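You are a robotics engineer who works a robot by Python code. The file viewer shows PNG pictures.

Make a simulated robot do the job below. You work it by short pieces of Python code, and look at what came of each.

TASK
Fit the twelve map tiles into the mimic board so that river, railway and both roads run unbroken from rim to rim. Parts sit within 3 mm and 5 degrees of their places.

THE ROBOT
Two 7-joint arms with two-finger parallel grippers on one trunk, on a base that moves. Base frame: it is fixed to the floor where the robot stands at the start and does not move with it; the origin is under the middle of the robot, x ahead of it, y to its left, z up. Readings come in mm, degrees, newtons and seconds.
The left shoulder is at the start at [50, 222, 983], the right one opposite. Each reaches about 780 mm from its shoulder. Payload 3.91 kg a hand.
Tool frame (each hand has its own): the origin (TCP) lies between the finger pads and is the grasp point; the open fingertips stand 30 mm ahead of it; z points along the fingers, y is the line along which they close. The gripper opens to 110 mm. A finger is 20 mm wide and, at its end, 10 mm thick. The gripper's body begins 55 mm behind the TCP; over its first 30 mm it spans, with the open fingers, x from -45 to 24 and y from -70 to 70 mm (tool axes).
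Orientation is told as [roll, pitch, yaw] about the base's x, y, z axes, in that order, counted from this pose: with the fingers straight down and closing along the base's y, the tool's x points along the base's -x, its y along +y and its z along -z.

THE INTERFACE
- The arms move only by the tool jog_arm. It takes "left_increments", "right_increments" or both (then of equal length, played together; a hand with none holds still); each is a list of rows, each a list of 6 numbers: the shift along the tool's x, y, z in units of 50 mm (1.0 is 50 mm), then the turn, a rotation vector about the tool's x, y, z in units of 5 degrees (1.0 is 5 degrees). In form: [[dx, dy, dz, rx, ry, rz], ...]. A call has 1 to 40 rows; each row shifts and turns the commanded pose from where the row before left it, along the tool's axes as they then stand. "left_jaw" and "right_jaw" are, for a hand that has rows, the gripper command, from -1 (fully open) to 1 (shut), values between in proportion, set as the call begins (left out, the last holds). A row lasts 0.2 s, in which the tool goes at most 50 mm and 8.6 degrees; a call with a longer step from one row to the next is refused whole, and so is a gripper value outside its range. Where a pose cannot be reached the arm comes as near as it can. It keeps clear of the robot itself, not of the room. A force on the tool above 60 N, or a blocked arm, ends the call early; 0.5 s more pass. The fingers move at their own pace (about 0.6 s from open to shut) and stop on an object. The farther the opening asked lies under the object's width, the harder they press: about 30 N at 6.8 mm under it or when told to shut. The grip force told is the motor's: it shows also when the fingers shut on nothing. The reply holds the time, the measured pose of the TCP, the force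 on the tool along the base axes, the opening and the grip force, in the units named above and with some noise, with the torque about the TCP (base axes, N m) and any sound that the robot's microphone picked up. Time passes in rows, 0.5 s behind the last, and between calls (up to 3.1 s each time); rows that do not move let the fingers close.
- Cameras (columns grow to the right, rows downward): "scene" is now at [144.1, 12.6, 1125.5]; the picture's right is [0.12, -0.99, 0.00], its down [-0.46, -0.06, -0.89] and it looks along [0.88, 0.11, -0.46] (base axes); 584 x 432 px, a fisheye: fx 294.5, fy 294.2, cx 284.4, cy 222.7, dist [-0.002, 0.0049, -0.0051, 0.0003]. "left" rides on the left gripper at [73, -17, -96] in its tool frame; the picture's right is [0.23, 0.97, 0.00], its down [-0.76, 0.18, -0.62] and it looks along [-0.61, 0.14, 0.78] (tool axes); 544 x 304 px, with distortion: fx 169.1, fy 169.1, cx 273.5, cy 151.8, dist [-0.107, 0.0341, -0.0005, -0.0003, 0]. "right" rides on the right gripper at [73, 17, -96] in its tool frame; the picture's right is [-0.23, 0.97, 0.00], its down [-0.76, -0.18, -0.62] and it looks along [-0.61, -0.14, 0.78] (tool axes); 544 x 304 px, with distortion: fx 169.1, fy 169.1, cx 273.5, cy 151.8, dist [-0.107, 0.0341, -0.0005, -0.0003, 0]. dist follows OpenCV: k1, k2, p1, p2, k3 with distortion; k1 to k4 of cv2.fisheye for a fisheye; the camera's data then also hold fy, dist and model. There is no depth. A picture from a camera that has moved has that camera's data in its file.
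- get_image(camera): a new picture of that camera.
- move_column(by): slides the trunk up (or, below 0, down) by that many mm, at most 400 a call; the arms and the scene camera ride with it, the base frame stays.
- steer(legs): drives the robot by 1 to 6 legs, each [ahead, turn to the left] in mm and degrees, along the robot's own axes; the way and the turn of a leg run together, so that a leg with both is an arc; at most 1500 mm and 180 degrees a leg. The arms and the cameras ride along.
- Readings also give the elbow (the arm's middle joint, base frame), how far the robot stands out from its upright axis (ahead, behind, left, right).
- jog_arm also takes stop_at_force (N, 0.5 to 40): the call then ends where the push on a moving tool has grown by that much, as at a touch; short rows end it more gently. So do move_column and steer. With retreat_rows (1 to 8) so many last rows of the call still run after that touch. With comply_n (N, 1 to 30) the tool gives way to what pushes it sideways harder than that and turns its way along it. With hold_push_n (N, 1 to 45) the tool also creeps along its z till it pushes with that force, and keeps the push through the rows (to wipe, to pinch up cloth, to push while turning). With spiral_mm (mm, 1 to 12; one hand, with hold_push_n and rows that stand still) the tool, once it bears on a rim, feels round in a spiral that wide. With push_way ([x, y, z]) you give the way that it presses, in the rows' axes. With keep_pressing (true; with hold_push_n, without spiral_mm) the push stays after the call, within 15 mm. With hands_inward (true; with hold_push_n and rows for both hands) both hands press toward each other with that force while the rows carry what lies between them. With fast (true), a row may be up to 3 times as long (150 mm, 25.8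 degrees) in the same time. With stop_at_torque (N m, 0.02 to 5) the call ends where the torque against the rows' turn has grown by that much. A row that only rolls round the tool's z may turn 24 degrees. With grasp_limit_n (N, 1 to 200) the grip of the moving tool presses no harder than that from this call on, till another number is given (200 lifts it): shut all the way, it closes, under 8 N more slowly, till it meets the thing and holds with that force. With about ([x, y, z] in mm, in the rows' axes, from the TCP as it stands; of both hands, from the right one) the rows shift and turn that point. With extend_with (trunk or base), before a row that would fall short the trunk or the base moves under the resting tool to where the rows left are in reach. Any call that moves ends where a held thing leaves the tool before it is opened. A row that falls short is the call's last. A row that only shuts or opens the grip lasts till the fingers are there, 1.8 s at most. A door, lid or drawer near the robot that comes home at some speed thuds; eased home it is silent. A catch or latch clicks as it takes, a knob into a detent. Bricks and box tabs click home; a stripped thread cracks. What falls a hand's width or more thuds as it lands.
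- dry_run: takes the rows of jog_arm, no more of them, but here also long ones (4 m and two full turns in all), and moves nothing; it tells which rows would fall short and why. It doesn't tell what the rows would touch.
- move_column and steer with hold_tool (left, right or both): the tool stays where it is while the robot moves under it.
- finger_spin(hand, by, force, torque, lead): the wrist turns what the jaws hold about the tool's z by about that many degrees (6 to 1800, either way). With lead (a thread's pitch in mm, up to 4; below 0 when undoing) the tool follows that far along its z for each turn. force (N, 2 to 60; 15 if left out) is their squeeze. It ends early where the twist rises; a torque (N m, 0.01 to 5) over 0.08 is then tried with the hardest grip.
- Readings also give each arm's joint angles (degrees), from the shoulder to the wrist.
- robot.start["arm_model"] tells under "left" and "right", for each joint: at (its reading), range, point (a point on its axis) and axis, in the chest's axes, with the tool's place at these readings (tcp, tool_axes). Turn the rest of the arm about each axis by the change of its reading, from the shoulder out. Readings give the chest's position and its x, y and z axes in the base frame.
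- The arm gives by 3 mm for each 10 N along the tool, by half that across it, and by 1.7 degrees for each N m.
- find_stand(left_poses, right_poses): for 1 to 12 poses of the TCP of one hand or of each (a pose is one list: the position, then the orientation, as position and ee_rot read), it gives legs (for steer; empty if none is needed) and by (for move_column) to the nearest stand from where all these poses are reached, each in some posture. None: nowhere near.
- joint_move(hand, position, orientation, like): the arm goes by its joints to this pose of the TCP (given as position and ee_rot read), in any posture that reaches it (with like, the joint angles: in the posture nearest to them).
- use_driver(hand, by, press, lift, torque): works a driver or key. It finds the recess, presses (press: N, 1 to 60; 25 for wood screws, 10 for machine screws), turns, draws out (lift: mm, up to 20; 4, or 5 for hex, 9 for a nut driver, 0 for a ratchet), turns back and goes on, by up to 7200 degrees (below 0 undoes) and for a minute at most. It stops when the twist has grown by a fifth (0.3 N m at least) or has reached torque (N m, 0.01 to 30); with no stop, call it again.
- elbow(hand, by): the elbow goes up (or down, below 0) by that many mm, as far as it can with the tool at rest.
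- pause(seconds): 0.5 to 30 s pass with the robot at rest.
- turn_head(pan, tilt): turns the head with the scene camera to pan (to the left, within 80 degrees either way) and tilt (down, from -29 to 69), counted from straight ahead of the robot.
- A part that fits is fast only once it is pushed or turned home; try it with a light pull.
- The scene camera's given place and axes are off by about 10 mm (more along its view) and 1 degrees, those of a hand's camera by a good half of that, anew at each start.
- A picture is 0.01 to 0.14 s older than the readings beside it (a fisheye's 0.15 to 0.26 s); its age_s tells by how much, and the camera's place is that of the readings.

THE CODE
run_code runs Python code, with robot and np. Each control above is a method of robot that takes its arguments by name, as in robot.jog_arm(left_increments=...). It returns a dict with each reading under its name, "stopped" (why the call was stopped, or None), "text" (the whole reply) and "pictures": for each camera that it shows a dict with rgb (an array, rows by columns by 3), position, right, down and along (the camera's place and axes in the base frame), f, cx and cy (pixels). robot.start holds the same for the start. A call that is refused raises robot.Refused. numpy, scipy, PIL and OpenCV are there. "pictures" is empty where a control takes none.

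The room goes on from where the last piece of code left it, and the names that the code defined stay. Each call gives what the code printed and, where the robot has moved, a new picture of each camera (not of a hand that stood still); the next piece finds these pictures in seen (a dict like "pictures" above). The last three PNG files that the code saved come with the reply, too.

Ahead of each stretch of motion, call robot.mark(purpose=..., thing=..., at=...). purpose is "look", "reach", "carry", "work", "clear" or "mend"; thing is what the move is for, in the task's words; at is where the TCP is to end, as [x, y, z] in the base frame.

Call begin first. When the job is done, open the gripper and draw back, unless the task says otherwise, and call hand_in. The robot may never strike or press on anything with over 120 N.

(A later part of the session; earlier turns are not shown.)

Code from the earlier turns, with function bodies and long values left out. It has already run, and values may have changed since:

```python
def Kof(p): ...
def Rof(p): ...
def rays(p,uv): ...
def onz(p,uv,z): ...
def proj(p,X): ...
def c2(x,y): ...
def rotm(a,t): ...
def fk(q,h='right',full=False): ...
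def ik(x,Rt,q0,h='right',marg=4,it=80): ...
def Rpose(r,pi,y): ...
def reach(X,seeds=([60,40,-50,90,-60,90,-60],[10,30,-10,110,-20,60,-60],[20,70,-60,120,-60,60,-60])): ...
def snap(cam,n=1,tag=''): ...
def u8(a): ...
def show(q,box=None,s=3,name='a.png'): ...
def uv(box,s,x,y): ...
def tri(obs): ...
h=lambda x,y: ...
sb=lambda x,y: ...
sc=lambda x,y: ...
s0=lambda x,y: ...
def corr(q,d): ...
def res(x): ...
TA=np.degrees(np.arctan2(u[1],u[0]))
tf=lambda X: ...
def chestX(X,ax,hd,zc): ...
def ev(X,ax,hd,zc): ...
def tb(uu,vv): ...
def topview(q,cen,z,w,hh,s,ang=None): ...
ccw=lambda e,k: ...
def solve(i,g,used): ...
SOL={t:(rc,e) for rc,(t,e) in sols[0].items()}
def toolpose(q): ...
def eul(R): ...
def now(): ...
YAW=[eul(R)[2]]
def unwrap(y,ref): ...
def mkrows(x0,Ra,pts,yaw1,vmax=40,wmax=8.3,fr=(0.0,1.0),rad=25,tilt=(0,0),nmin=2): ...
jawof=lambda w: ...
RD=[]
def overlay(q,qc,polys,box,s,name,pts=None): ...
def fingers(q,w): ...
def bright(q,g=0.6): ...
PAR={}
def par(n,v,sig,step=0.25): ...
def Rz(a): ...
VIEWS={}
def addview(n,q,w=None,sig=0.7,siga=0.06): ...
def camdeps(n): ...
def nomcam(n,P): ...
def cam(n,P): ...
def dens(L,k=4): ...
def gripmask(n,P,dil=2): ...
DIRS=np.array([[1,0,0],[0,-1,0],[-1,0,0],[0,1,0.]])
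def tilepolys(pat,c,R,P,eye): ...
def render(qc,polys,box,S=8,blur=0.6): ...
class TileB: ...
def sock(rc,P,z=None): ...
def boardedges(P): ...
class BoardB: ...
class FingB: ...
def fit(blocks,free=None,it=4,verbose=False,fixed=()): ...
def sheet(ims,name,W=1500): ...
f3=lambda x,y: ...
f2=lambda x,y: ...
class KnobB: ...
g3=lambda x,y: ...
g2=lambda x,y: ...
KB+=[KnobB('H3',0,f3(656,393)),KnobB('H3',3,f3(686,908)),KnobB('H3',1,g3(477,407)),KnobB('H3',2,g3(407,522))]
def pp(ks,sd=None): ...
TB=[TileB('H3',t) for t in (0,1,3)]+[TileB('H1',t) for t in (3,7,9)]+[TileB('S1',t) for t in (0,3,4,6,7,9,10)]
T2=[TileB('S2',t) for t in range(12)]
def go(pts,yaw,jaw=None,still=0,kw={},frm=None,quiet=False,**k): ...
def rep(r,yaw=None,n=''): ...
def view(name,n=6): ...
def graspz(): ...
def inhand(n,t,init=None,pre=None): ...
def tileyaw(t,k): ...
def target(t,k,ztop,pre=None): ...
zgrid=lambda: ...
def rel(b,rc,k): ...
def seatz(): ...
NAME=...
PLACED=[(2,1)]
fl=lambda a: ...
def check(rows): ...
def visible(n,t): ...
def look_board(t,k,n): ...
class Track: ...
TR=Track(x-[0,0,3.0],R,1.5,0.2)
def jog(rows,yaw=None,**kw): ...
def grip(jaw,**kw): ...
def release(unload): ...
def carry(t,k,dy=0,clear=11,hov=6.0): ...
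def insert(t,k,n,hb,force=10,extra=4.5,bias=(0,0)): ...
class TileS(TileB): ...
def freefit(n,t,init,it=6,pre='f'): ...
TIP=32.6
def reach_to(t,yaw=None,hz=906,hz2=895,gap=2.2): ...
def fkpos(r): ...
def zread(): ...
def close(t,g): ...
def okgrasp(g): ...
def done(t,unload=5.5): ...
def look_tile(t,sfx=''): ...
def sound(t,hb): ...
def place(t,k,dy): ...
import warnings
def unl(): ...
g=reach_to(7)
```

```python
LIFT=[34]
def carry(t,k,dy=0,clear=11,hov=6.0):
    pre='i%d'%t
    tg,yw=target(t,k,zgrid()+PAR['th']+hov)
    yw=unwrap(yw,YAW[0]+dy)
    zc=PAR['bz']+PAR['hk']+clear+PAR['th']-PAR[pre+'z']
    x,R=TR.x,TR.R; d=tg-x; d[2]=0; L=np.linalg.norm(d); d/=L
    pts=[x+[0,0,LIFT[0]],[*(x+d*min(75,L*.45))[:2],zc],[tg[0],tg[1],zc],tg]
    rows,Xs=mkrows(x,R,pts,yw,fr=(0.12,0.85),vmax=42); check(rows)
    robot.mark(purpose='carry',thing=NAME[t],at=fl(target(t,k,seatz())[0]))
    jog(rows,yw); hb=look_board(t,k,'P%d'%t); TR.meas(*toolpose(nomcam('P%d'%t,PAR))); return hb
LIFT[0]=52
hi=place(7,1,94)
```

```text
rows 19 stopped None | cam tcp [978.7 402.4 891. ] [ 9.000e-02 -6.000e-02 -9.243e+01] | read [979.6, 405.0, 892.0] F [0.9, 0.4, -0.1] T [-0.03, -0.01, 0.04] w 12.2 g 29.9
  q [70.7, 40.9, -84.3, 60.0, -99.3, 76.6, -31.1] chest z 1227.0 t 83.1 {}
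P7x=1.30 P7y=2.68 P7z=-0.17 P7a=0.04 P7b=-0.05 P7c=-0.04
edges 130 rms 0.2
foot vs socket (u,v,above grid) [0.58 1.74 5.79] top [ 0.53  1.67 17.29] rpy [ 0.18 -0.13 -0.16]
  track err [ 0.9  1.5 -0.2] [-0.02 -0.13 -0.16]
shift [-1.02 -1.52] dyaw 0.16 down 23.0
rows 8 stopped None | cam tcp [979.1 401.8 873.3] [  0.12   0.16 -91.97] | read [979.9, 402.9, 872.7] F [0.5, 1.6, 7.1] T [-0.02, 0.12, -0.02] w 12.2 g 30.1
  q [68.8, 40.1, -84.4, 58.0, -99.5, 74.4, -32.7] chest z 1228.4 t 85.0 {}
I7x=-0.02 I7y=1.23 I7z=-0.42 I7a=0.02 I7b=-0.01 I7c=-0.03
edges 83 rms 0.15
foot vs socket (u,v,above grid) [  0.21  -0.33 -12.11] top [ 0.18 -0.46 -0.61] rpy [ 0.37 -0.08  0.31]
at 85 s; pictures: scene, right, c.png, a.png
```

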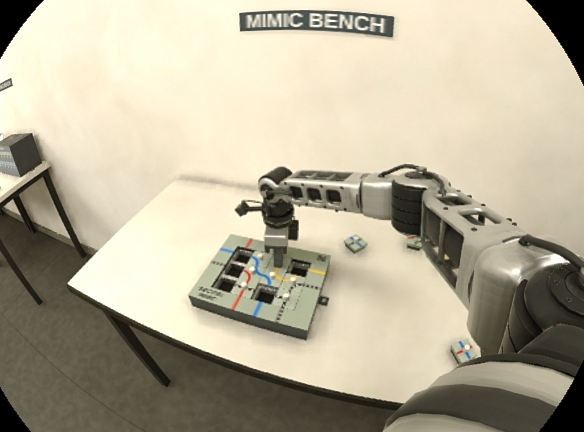

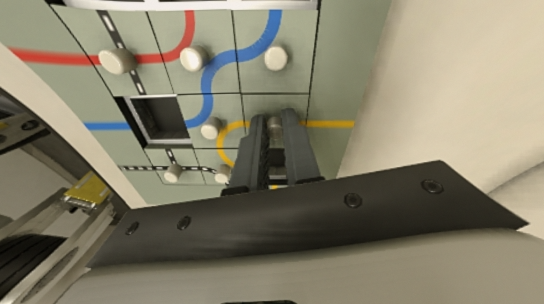

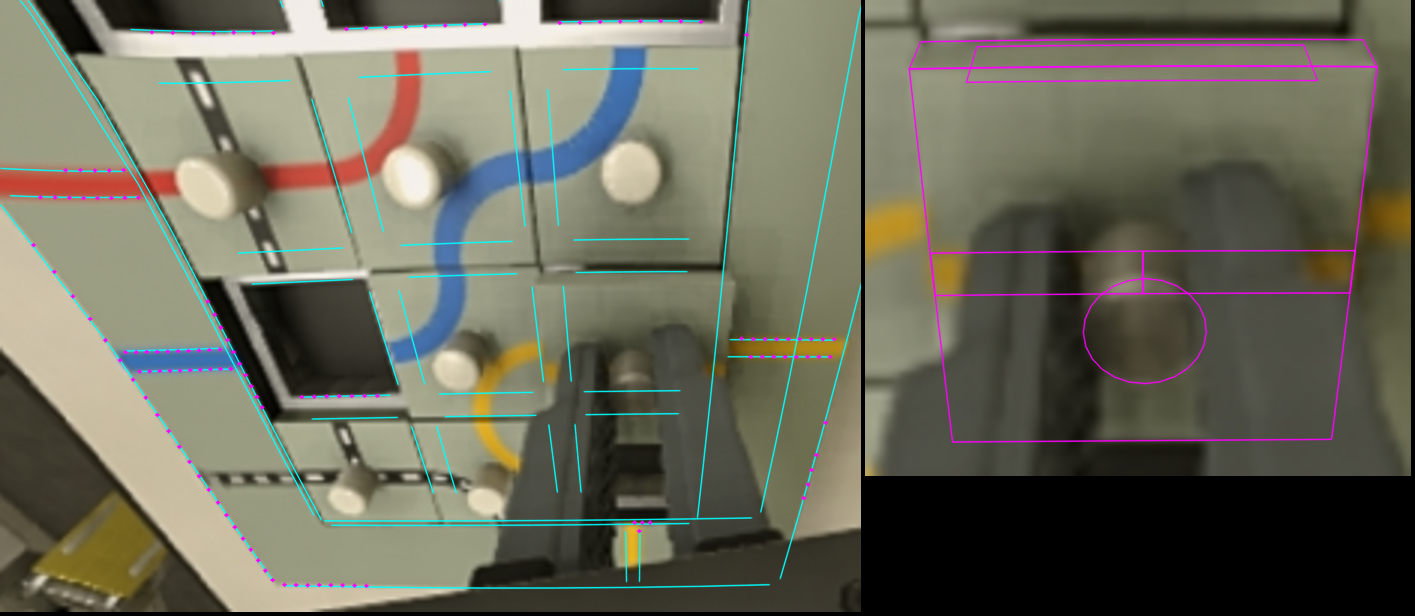

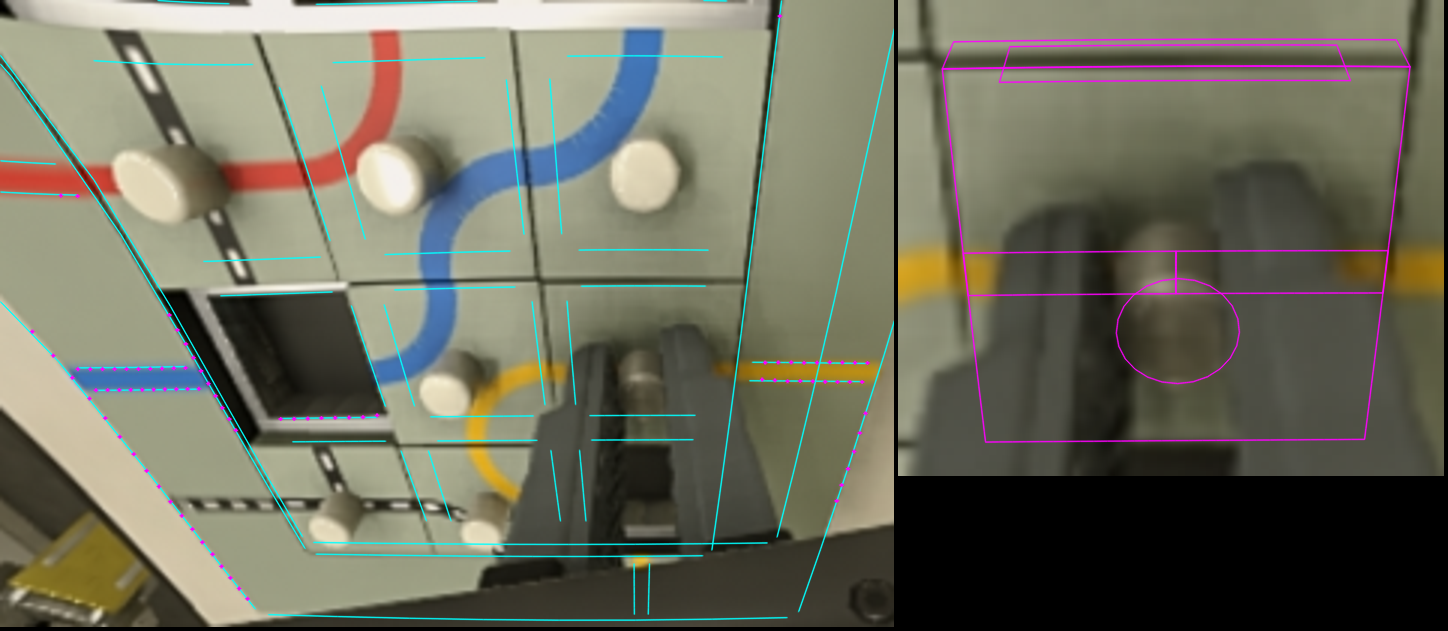

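```python
tp=lambda t,z=854:[PAR['t%dx'%t],PAR['t%dy'%t],z]
def standof(r):
    if r['legs'] is None: return None
    x=np.array([345.,341,0]);hh=37
    for a,b_ in r['legs']:
        x+=a*np.array([np.cos(np.radians(hh)),np.sin(np.radians(hh)),0]); hh+=b_
    return r['legs'],r['by'],tf(x).round()[0],round(hh-TA)
for idx in ([2,8,9,10,11],[8,9,10,11],[10,11],[11],[2,8,9]):
    ps=[fl(tp(t))+[0,0,-90] for t in idx]+[fl(sock(SOL[t][0],PAR,873))+[0,0,-90] for t in idx]
    print(idx,standof(robot.find_stand(right_poses=ps)))
def wd(X,ax,hd,zc):
    S=np.array([ax[0],ax[1],zc])+Rz(hd)@[50,-222,0]; return np.linalg.norm(np.array(X)+[0,0,190]-S)
print('wrist distances; used so far: tile0',wd(tp(0,903),[345,341],37,1222),'socket01',wd(sock((0,1),PAR,874),[345,341],37,1224))
for uu,vv,hr,zc in [(-322,296,52.5,1227),(-322,296,52.5,1150),(-200,340,38,1227),(-200,340,38,1150),(-215,310,50,1227),(-215,310,50,1150),(-190,370,45,1227),(-190,370,45,1150),(-175,350,25,1150),(-200,360,45,1100)]:
    ax=tb(uu,vv); print((uu,vv,hr,zc),[(t,int(wd(tp(t),ax,TA+hr,zc)),int(wd(sock(SOL[t][0],PAR,873),ax,TA+hr,zc))) for t in (2,8,9,10,11)])
sheet([u8(bright(VIEWS[n])['rgb']).repeat(2,0).repeat(2,1)[:520,:560] for n in ('P0','G1','I5','G3')]+[u8(bright(VIEWS['P3'])['rgb']).repeat(2,0).repeat(2,1)[:520,-560:]],'a.png',W=1700)
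```

```text
[2, 8, 9, 10, 11] ([[0.0, -45.0], [106.1, 0.0], [0.0, 60.0]], -100.0, array([-216.,  310.]), 67)
[8, 9, 10, 11] ([[0.0, -45.0], [106.1, 0.0], [0.0, 45.0]], -200.0, array([-216.,  310.]), 52)
[10, 11] ([[0.0, -45.0], [106.1, 0.0], [0.0, 45.0]], -200.0, array([-216.,  310.]), 52)
[11] ([[0.0, -45.0], [106.1, 0.0], [0.0, 45.0]], -100.0, array([-216.,  310.]), 52)
[2, 8, 9] ([[0.0, -45.0], [106.1, 0.0], [0.0, 60.0]], -100.0, array([-216.,  310.]), 67)
wrist distances; used so far: tile0 240.23038842822757 socket01 561.4176068889659
(-322, 296, 52.5, 1227) [(2, 349, 597), (8, 586, 502), (9, 601, 463), (10, 639, 565), (11, 676, 537)]
(-322, 296, 52.5, 1150) [(2, 316, 580), (8, 567, 482), (9, 582, 441), (10, 621, 548), (11, 659, 519)]
(-200, 340, 38, 1227) [(2, 285, 545), (8, 501, 438), (9, 519, 415), (10, 552, 520), (11, 589, 498)]
(-200, 340, 38, 1150) [(2, 243, 527), (8, 479, 415), (9, 497, 392), (10, 531, 501), (11, 570, 478)]
(-215, 310, 50, 1227) [(2, 284, 532), (8, 494, 424), (9, 507, 403), (10, 542, 507), (11, 581, 485)]
(-215, 310, 50, 1150) [(2, 242, 513), (8, 471, 401), (9, 484, 378), (10, 521, 487), (11, 562, 465)]
(-190, 370, 45, 1227) [(2, 301, 490), (8, 494, 388), (9, 482, 362), (10, 532, 465), (11, 579, 443)]
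(-190, 370, 45, 1150) [(2, 262, 470), (8, 471, 362), (9, 459, 335), (10, 510, 443), (11, 559, 421)]
(-175, 350, 25, 1150) [(2, 238, 555), (8, 484, 441), (9, 517, 419), (10, 543, 529), (11, 576, 506)]
(-200, 360, 45, 1100) [(2, 244, 477), (8, 468, 368), (9, 462, 339), (10, 511, 450), (11, 558, 426)]
at 85 s; pictures: scene, a.png
```

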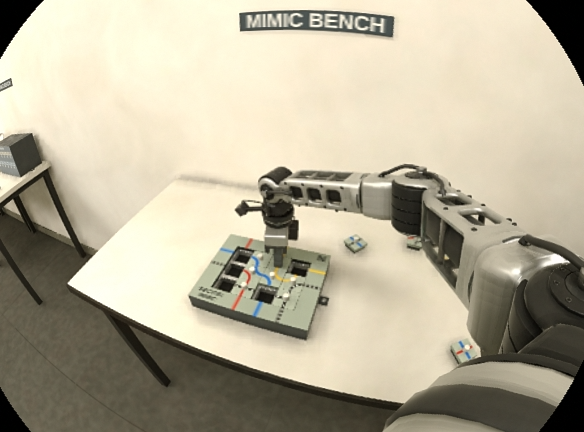

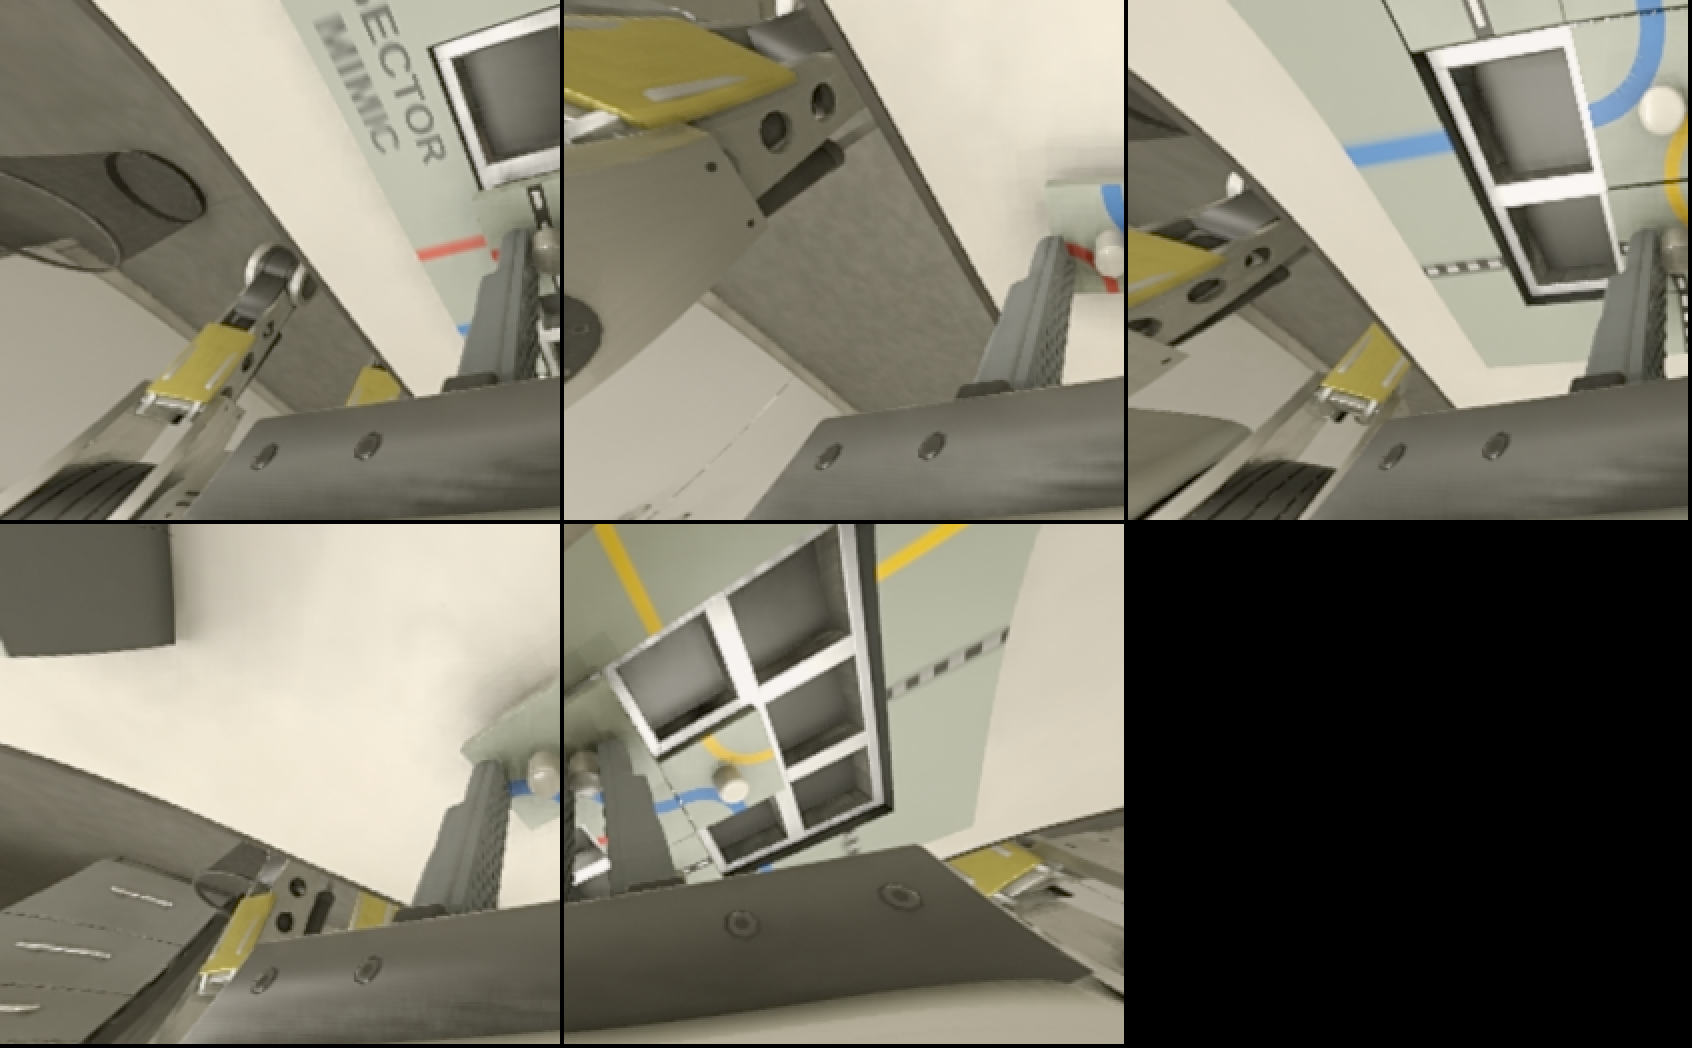

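```python
def sim(legs,x=(-322.,296.),hh=52.5):
    x=np.array(x)
    for a,b_ in legs:
        c=a*np.sinc(np.radians(b_)/2/np.pi); x=x+c*np.array([np.cos(np.radians(hh+b_/2)),np.sin(np.radians(hh+b_/2))]); hh+=b_
    return x.round(1),hh
legs=[[20,-33],[100,0],[25,23.5]]; print(tf(np.array([345,341,0])),sim(legs))
done(7,5.5)
x=TR.x
rows,_=mkrows(x,TR.R,[[x[0],x[1],925]],YAW[0],vmax=25)
robot.mark(purpose='clear',thing=NAME[7],at=fl([x[0],x[1],925]))
jog(rows)
robot.mark(purpose='reach',thing=NAME[9],at=fl(tp(9)))
r=robot.steer(legs=legs); rep(r)
print(r['robot x, y, heading'],tf(np.array(r['chest position'])),r['stands out'])
q=view('D1',8); S4=snap('scene',4,'B'); addview('S4',S4,sig=1,siga=.08)
```

```text
[[-321.63317722  296.34473358]] (array([-190.6,  353.9]), 43.0)
rows 1 stopped None | cam tcp [978.9 402.  874.1] [ 3.000e-02  1.400e-01 -9.208e+01] | read [980.1, 402.0, 874.1] F [-0.2, 0.0, -0.3] T [-0.02, -0.01, 0.01] w 36.2 g 0.1
  q [68.9, 40.4, -84.5, 58.7, -99.5, 74.6, -32.4] chest z 1227.7 t 85.8 {}
  track err [ 1.1 -0.7  0.8] [ 0.14 -0.03  0.08]
rows 3 stopped None | cam tcp [977.6 401.5 925.7] [  0.1    0.18 -92.09] | read [978.4, 403.7, 926.6] F [-0.1, 0.2, -0.7] T [0.0, -0.02, -0.01] w 36.2 g 0.1
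  q [74.7, 43.6, -85.6, 64.6, -97.4, 79.6, -29.9] chest z 1227.1 t 86.8 {}
rows  stopped None | cam tcp [1124.1  311.3  927.7] [ 9.0000e-02  1.7000e-01 -1.0219e+02] | read [1122.9, 310.3, 926.3] F [-0.8, 0.5, 0.4] T [0.01, 0.0, 0.0] w 36.2 g 0.0
  q [74.7, 43.6, -85.5, 64.7, -97.4, 79.6, -29.9] chest z 1227.3 t 91.1 {}
[489.3, 356.3, 26.8] [[-185.99418223  353.22032621]] [628.0, 293.0, 475.0, 473.0]
at 91 s; pictures: scene, right, left
```

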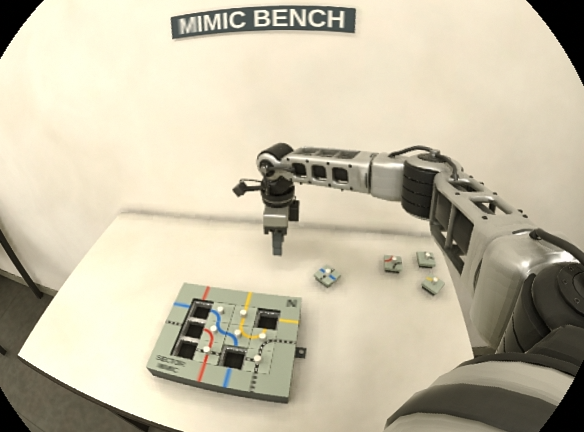

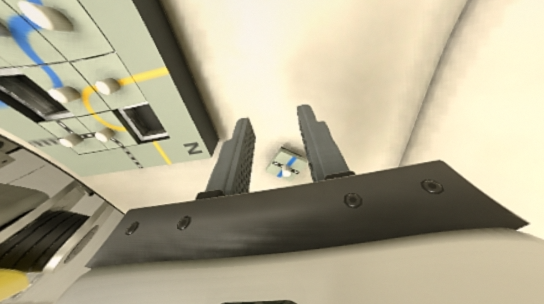

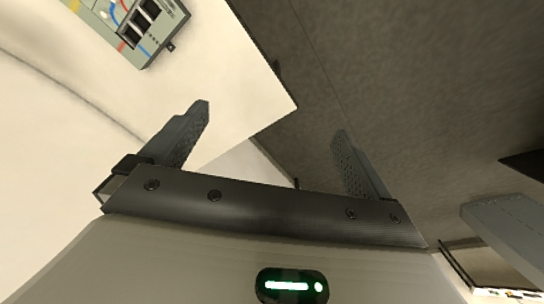

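```python
_be=boardedges; CELL={rc:e for t,(rc,e) in SOL.items()}
def lineedges(P,placed):
    E=[]; p=P['bp']
    for rc in placed:
        pat=CELL[rc]; c=np.array([(1-rc[0])*p,(1.5-rc[1])*p,-0.5])
        for col in set(pat)&set('rby'):
            ix=[i for i in range(4) if pat[i]==col]; w=P['w'+col]/2
            for sg in (1,-1):
                if (ix[1]-ix[0])%2==1:
                    d0,d1=DIRS[ix[0]],DIRS[ix[1]]; cc=(d0+d1)*P['ra']
                    for th in np.radians([12,28,45,62,78]):
                        rr=-(d1*np.cos(th)+d0*np.sin(th)); tg=np.cross([0,0,1],rr); m=c+cc+rr*(P['ra']+sg*w)
                        E.append((m-tg*.4,m+tg*.4,rr*sg,'m'+col,rc,1))
                else:
                    for i in ix:
                        d=DIRS[i]; nn=DIRS[(i+1)%4]; E.append((c+nn*sg*w+d*12,c+nn*sg*w+d*21,nn*sg,'m'+col,rc,2))
    return E
def _pts(s,P):
    E=boardedges(P)+lineedges(P,s.placed); X=np.concatenate([np.linspace(e[0],e[1],e[5]) for e in E]); return E,X
BoardB.pts=_pts
for n,t,k in (('P7',7,1),('I7',7,1)):
    bb=BoardB(n,placed=PLACED[:-1],held=inhand(n,t),rng=2); fit([bb],free=[n+a for a in 'xyzabc'],it=3); print(len(bb.idx),bb.rms); rel(inhand(n,t),SOL[t][0],k)
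bd=BoardB('D1',placed=PLACED,rng=4); bs4=BoardB('S4',placed=PLACED,rng=3); t9=TileS('D1',9)
fit([bd,bs4,t9],free=[n+a for n in ('D1','S4') for a in 'xyzabc'],it=4)
pp(['D1'+a for a in 'xyzabc']); pp(['S4'+a for a in 'xyzabc'])
T4=[TileB('S4',t) for t in (8,9,10,11)]
ex=[]
for n in ('G5','G6','G4','G3','G1b'):
    for t in (2,8,10,11):
        if visible(n,t): print('seen',n,t)
old={k:PAR[k] for k in PAR}
fit(T4+[t9]+[a for a in T2+TB+KB if a.t in (8,9,10,11)],free=['t%d%s'%(t,k) for t in (8,9,10,11) for k in 'xya'],it=5)
for t in (8,9,10,11): print(t,[round(float(PAR['t%d%s'%(t,k)]-old['t%d%s'%(t,k)]),2) for k in 'xya'])
sheet([bd.draw(PAR,3),bs4.draw(PAR,4),t9.draw(PAR,6)]+[a.draw(PAR,8) for a in T4],'a.png')
xq,Rq=toolpose(nomcam('D1',PAR)); TR=Track((xq+np.array(RD[-1]['right_position']))/2,Rq,1.2,0.15)
for t,yw in ((9,-102),(11,-175),(2,-150)):
    rows,_=mkrows(TR.x,TR.R,[tp(t,900),tp(t,854)],yw); print(t,robot.dry_run(right_increments=rows)['text'])
```

```text
157 0.2175117388174239
foot vs socket (u,v,above grid) [0.74 1.74 5.84] top [ 0.69  1.67 17.34] rpy [ 0.17 -0.12 -0.17]
109 0.2437747539842307
foot vs socket (u,v,above grid) [  0.42  -0.36 -12.09] top [ 0.39 -0.5  -0.59] rpy [ 0.37 -0.06  0.3 ]
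D1x=0.47 D1y=-0.13 D1z=-0.57 D1a=0.06 D1b=-0.03 D1c=0.16
S4x=-0.37 S4y=-0.22 S4z=-0.53 S4a=-0.03 S4b=0.05 S4c=0.02
8 [2.03, -0.13, -2.11]
9 [-0.32, -0.07, 0.08]
10 [0.57, 0.07, 0.08]
11 [-0.09, 1.23, -0.31]
9 every row is in reach
11 every row is in reach
2 every row is in reach
at 91 s; pictures: scene, a.png
```

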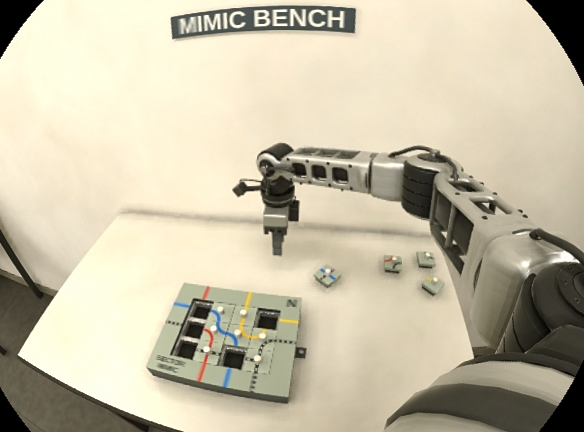

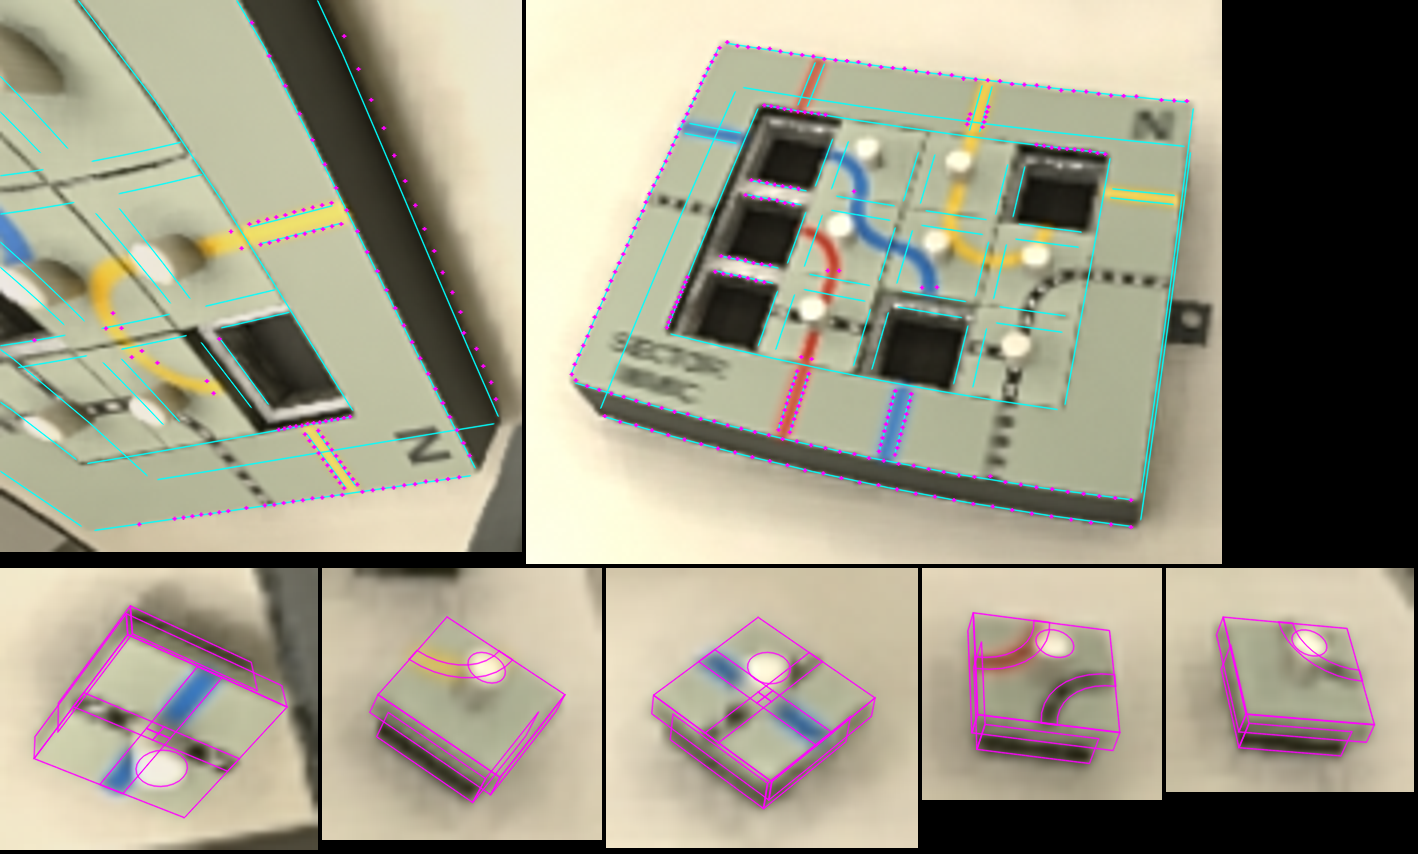

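```python
g=reach_to(9,hz2=900)
if okgrasp(g): b=close(9,g)
```

```text
rows 6 stopped None | cam tcp [1088.8  190.6  852.7] [ 7.0000e-02  1.8000e-01 -1.0202e+02] | read [1090.0, 192.8, 854.0] F [0.1, 1.4, 0.9] T [-0.02, -0.03, 0.02] w 36.2 g 0.1
  q [63.4, 60.3, -86.7, 74.6, -97.7, 67.3, -35.7] chest z 1227.3 t 92.6 {}
tile in hand frame [-0.2, -0.4, -32.7, 136.9, -0.0, -0.1] vs expected [ 1.99 -1.54 -0.37 -0.04] rms 16.8
  track err [-0.6 -0.7 -1.1] [ 0.16 -0.11  0.17]
depth by readings -32.49 by picture -32.73
rows 1 stopped None | cam tcp [1089.   190.7  852.8] [ 9.0000e-02  1.5000e-01 -1.0202e+02] | read [1090.2, 192.9, 854.1] F [-0.7, 0.1, 0.6] T [0.01, 0.01, 0.0] w 12.2 g 30.1
  q [63.4, 60.3, -86.7, 74.6, -97.7, 67.3, -35.7] chest z 1227.3 t 93.2 {'left_mean force': [0.08, -0.18, 0.17], 'right_mean force': [-0.18, 0.26, 0.46]}
i9x=-0.14(0.06) i9y=-0.19(0.06) i9z=-32.55(0.07) i9a=137.50(0.15) i9p=-0.03(0.12) i9q=-0.06(0.11)
turned by 0.61 rms 13.6
at 93 s; pictures: scene, right, b.png
```

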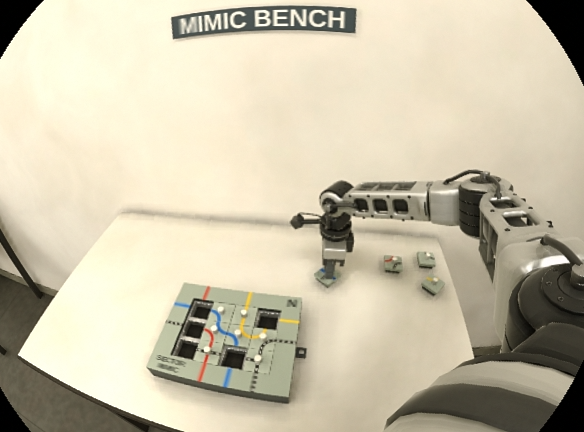

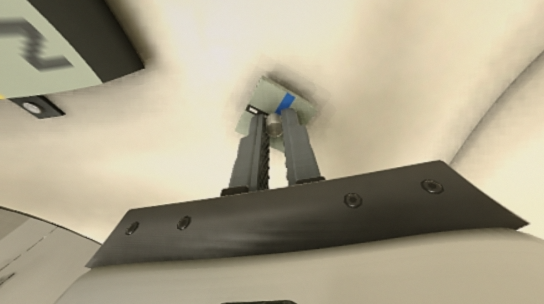

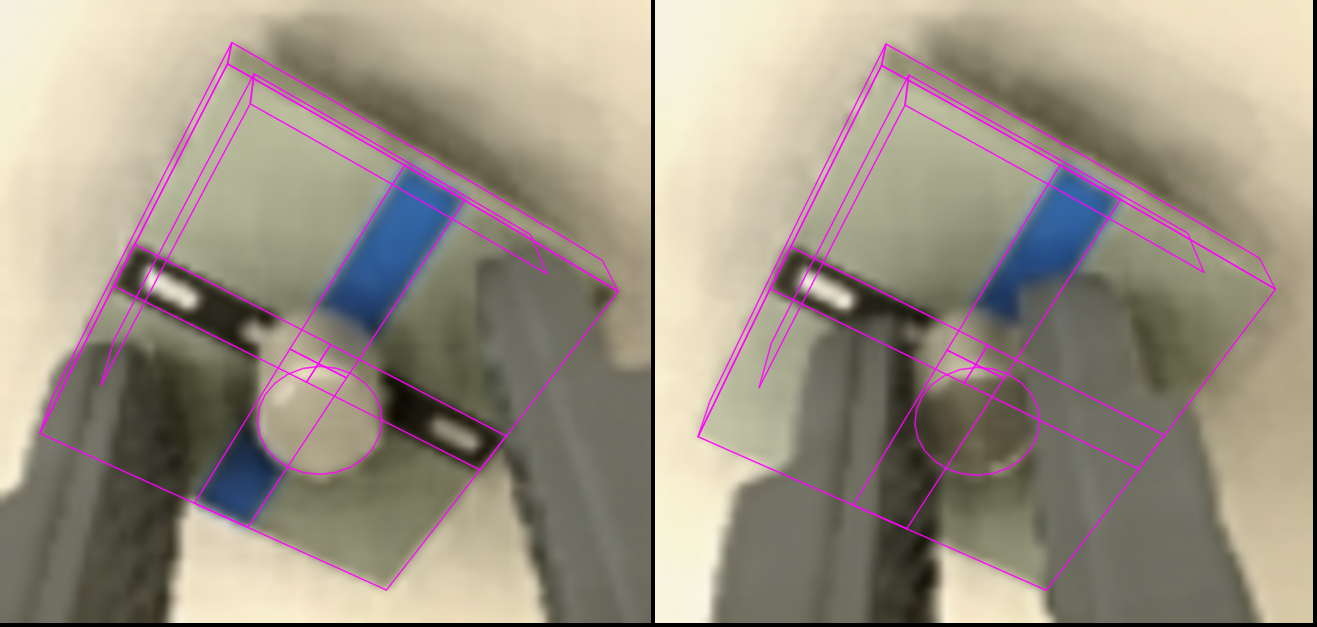

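```python
LIFT[0]=44
hi=place(9,0,-50)
```

```text
rows 13 stopped None | cam tcp [883.8 428.  892. ] [ 5.000e-02 -1.000e-01 -1.529e+02] | read [882.4, 428.6, 892.2] F [0.3, -0.1, -0.2] T [0.02, 0.0, 0.01] w 12.2 g 30.1
  q [65.1, 36.2, -88.6, 107.6, -113.1, 83.6, 72.1] chest z 1226.8 t 96.1 {}
P9x=0.23 P9y=-0.05 P9z=-0.26 P9a=0.01 P9b=0.01 P9c=-0.00
edges 174 rms 0.22
foot vs socket (u,v,above grid) [1.18 0.89 6.88] top [ 1.22  0.94 18.39] rpy [-0.12  0.12  0.  ]
  track err [1.5 0.6 0.9] [-0.08  0.08  0.  ]
shift [-1.37 -0.55] dyaw -0.0 down 24.1
rows 8 stopped stopped in row 8 (right hand): the force on the tool changed by as much as was asked; the commanded pose now lies on the row's line, as far along as the tool got | cam tcp [882.2 427.1 873.7] [ 0.0000e+00 -9.0000e-02 -1.5283e+02] | read [881.6, 428.2, 872.8] F [0.1, -0.5, -0.2] T [-0.03, 0.0, 0.01] w 12.2 g 30.1
  q [63.2, 35.7, -89.6, 106.0, -115.2, 81.7, 71.6] chest z 1227.6 t 98.5 {'stopped in row 8 (right hand)': "the force on the tool changed by as much as was asked; the commanded pose now lies on the row's line, as far along as the tool got"}
I9x=0.38 I9y=0.18 I9z=-1.23 I9a=0.02 I9b=-0.00 I9c=0.00
edges 153 rms 0.24
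foot vs socket (u,v,above grid) [ -0.04  -0.08 -12.4 ] top [ 0.01 -0.06 -0.9 ] rpy [-0.06  0.14  0.08]
at 99 s; pictures: scene, right, c.png, a.png
```

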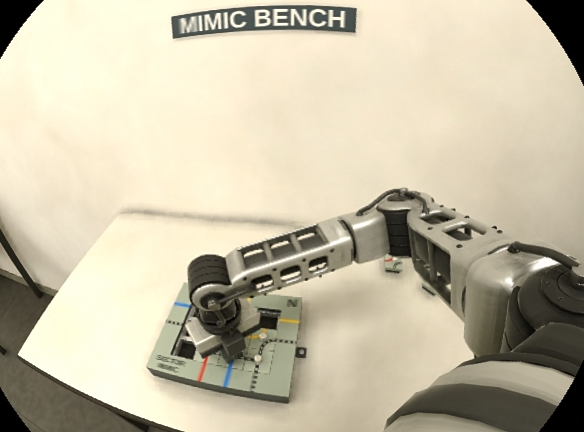

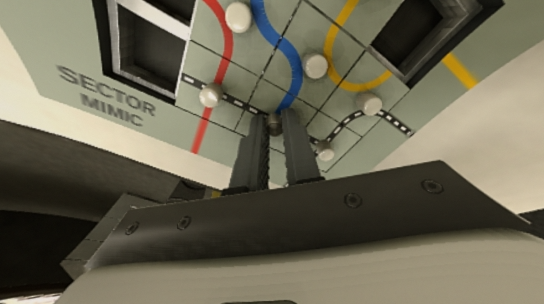

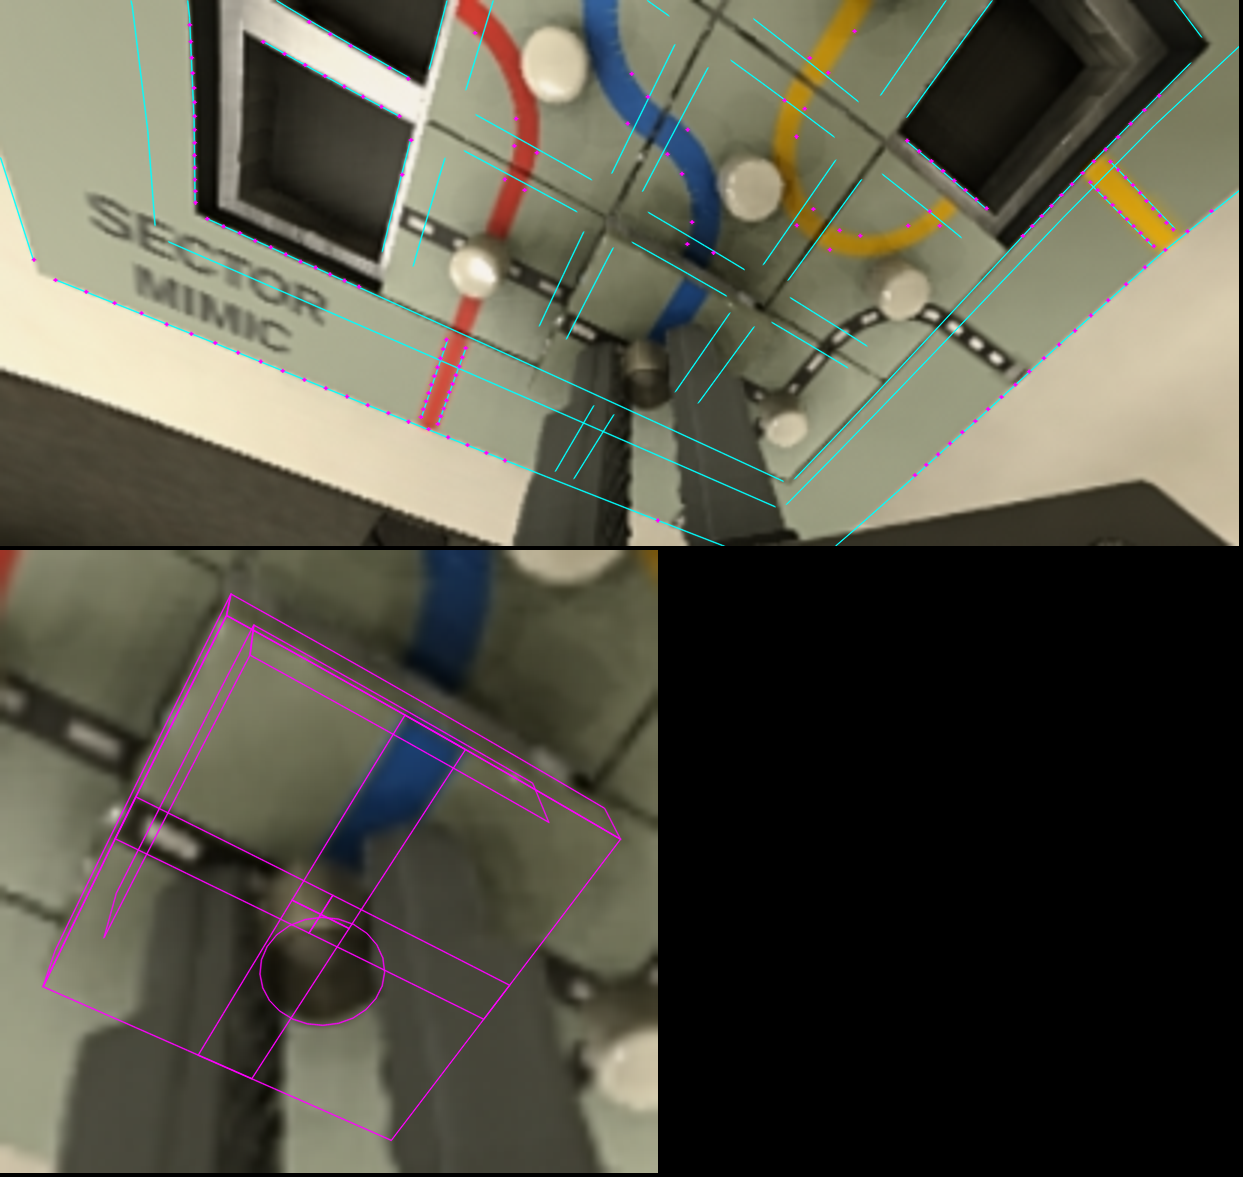

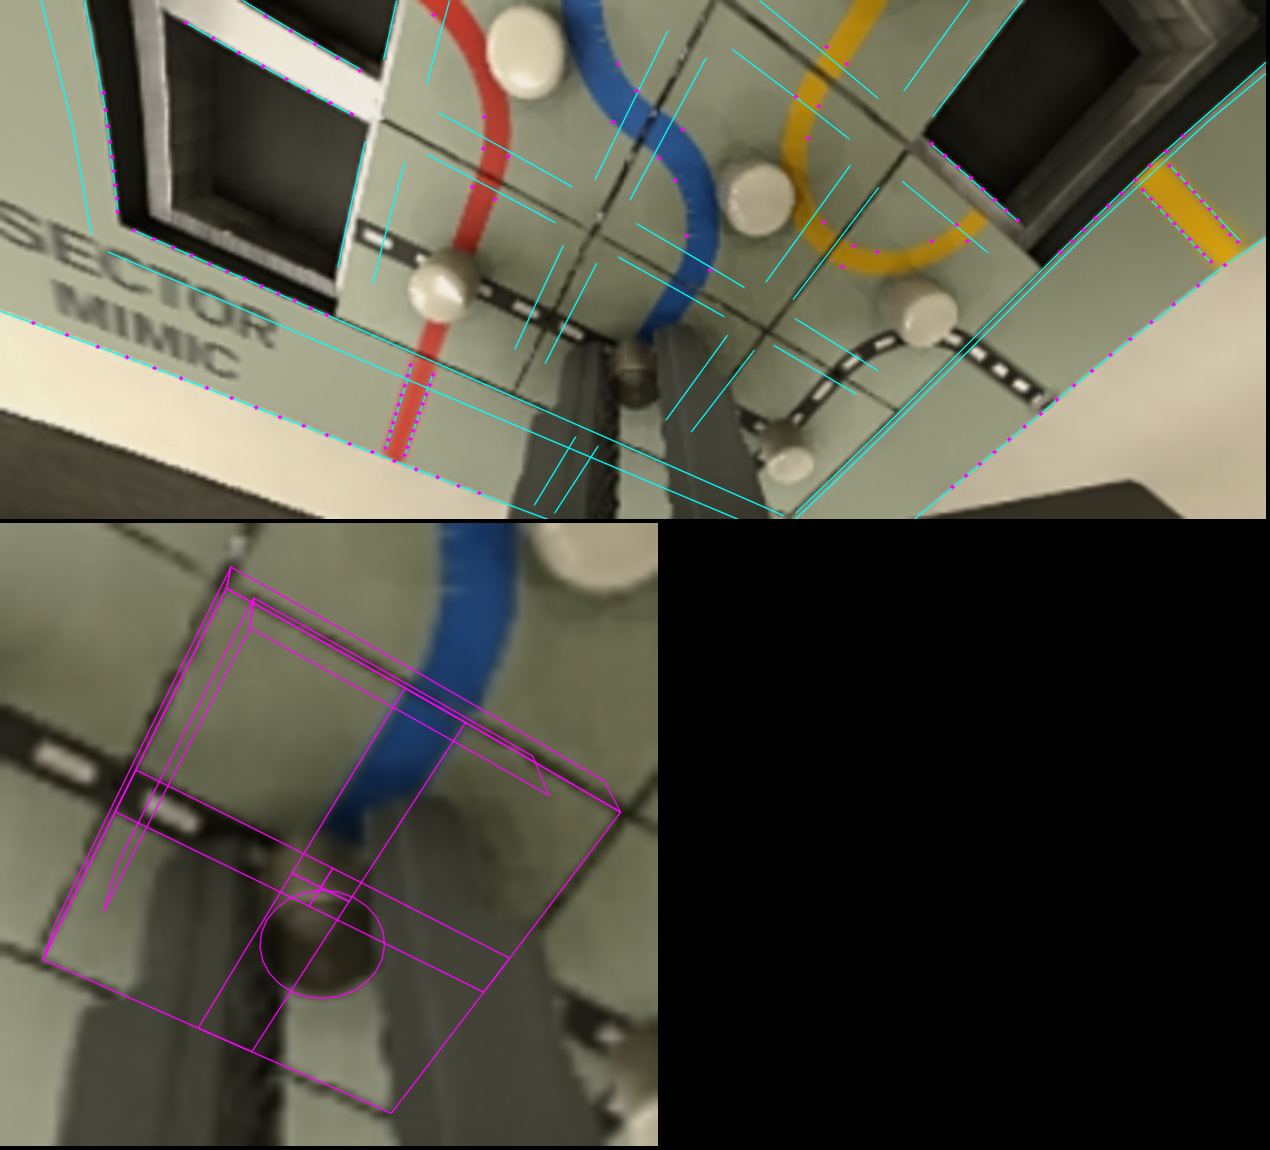

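```python
def shoulder():
    r=RD[-1]; return np.array(r['chest position'])+np.array(r['chest axes']).T@[50,-222,0]
def arc(a,b,z0,z1,rmin=238,n=14):
    S=shoulder(); A=np.array(a[:2])-S[:2]; B=np.array(b[:2])-S[:2]
    t=np.linspace(0,1,n+1)[1:-1]; aa,ab=np.arctan2(A[1],A[0]),np.arctan2(B[1],B[0]); ra,rb=np.linalg.norm(A),np.linalg.norm(B)
    mid=(A+B)/2; nrm=np.array([-(B-A)[1],(B-A)[0]]); nrm/=np.linalg.norm(nrm); nrm*=np.sign(nrm@mid)
    for h_ in np.arange(0,260,4.):
        Q=np.array([(1-s)*A+s*B+nrm*h_*2*s*(1-s) for s in t]); need=np.minimum(rmin,min(ra,rb)+0.25*np.minimum(np.linalg.norm(Q-A,axis=1),np.linalg.norm(Q-B,axis=1)))
        if (np.linalg.norm(Q,axis=1)>=need).all(): break
    return [[*(q_+S[:2]),z0+(z1-z0)*s] for q_,s in zip(Q,t)]
done(9,unl()+0.5)
t=2; x=TR.x; tg=np.array([*tp(2)[:2],PAR['zt']+PAR['th']+2.6+TIP])
via=arc(x,tg,906,895,n=8)
pts=[[x[0],x[1],906]]+via+[[tg[0],tg[1],895],tg]
rows,Xs=mkrows(x,TR.R,pts,YAW[0],vmax=42); print(tf(Xs).round().T,Xs[:,2].round(),np.linalg.norm(Xs+[0,0,190]-shoulder(),axis=1).round()); check(rows)
robot.mark(purpose='reach',thing=NAME[t],at=fl(tg))
r=jog(rows); g,xm,Rm_=look_tile(t); TR.meas(xm-[0,0,0.35*max(0,r['right_ft_force'][2]-1)],Rm_)
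if okgrasp(g): b=close(2,g)
```

```text
rows 1 stopped None | cam tcp [881.7 427.5 874.6] [-7.0000e-02 -2.0000e-02 -1.5314e+02] | read [882.8, 428.2, 874.3] F [-0.4, 0.4, 0.3] T [0.04, -0.01, 0.01] w 36.3 g 0.0
  q [63.2, 35.7, -89.5, 106.1, -115.1, 81.9, 72.0] chest z 1227.7 t 99.3 {}
  track err [ 0.4  0.2 -0.3] [ 0.07  0.01 -0.21]
[[173. 173. 173. 181. 197. 219. 241. 261. 276. 284. 285. 277. 263. 242.
  217. 190. 166. 149. 145. 145. 145.]
 [523. 523. 523. 514. 495. 469. 435. 399. 360. 319. 277. 236. 197. 161.
  127.  98.  75.  59.  55.  55.  55.]] [875. 878. 889. 903. 905. 905. 904. 903. 902. 901. 900. 899. 898. 898.
 897. 896. 895. 887. 870. 858. 855.] [383. 382. 377. 368. 361. 355. 348. 342. 336. 329. 320. 310. 298. 286.
 276. 268. 263. 267. 278. 285. 287.]
rows 20 stopped None | cam tcp [729.6 -15.9 855.9] [ 5.0000e-02 -1.0000e-01 -1.5307e+02] | read [729.7, -14.0, 855.3] F [0.3, 0.7, 0.3] T [-0.03, 0.02, 0.02] w 36.3 g 0.0
  q [54.2, 122.9, -126.4, 129.7, -131.1, 28.8, 24.4] chest z 1227.3 t 103.6 {}
tile in hand frame [0.4, -0.1, -35.3, 167.8, -0.1, 0.2] vs expected [ 1.03 -0.47  0.33  0.74] rms 7.9
  track err [-0.3  0.7  0.9] [-0.09  0.07  0.08]
depth by readings -35.22 by picture -35.29
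rows 1 stopped None | cam tcp [729.5 -15.8 855.8] [ 5.0000e-02 -1.2000e-01 -1.5306e+02] | read [729.5, -13.9, 855.2] F [-0.2, -0.3, -0.9] T [0.0, 0.01, -0.02] w 11.8 g 30.2
  q [54.3, 122.9, -126.4, 129.7, -131.1, 28.9, 24.4] chest z 1227.2 t 104.2 {'left_mean force': [-0.01, -0.07, -0.03], 'right_mean force': [0.23, 0.37, 0.05]}
i2x=0.22(0.06) i2y=-0.24(0.06) i2z=-35.14(0.08) i2a=167.69(0.19) i2p=-0.06(0.12) i2q=0.27(0.12)
turned by -0.09 rms 8.1
at 104 s; pictures: scene, right, b.png
```

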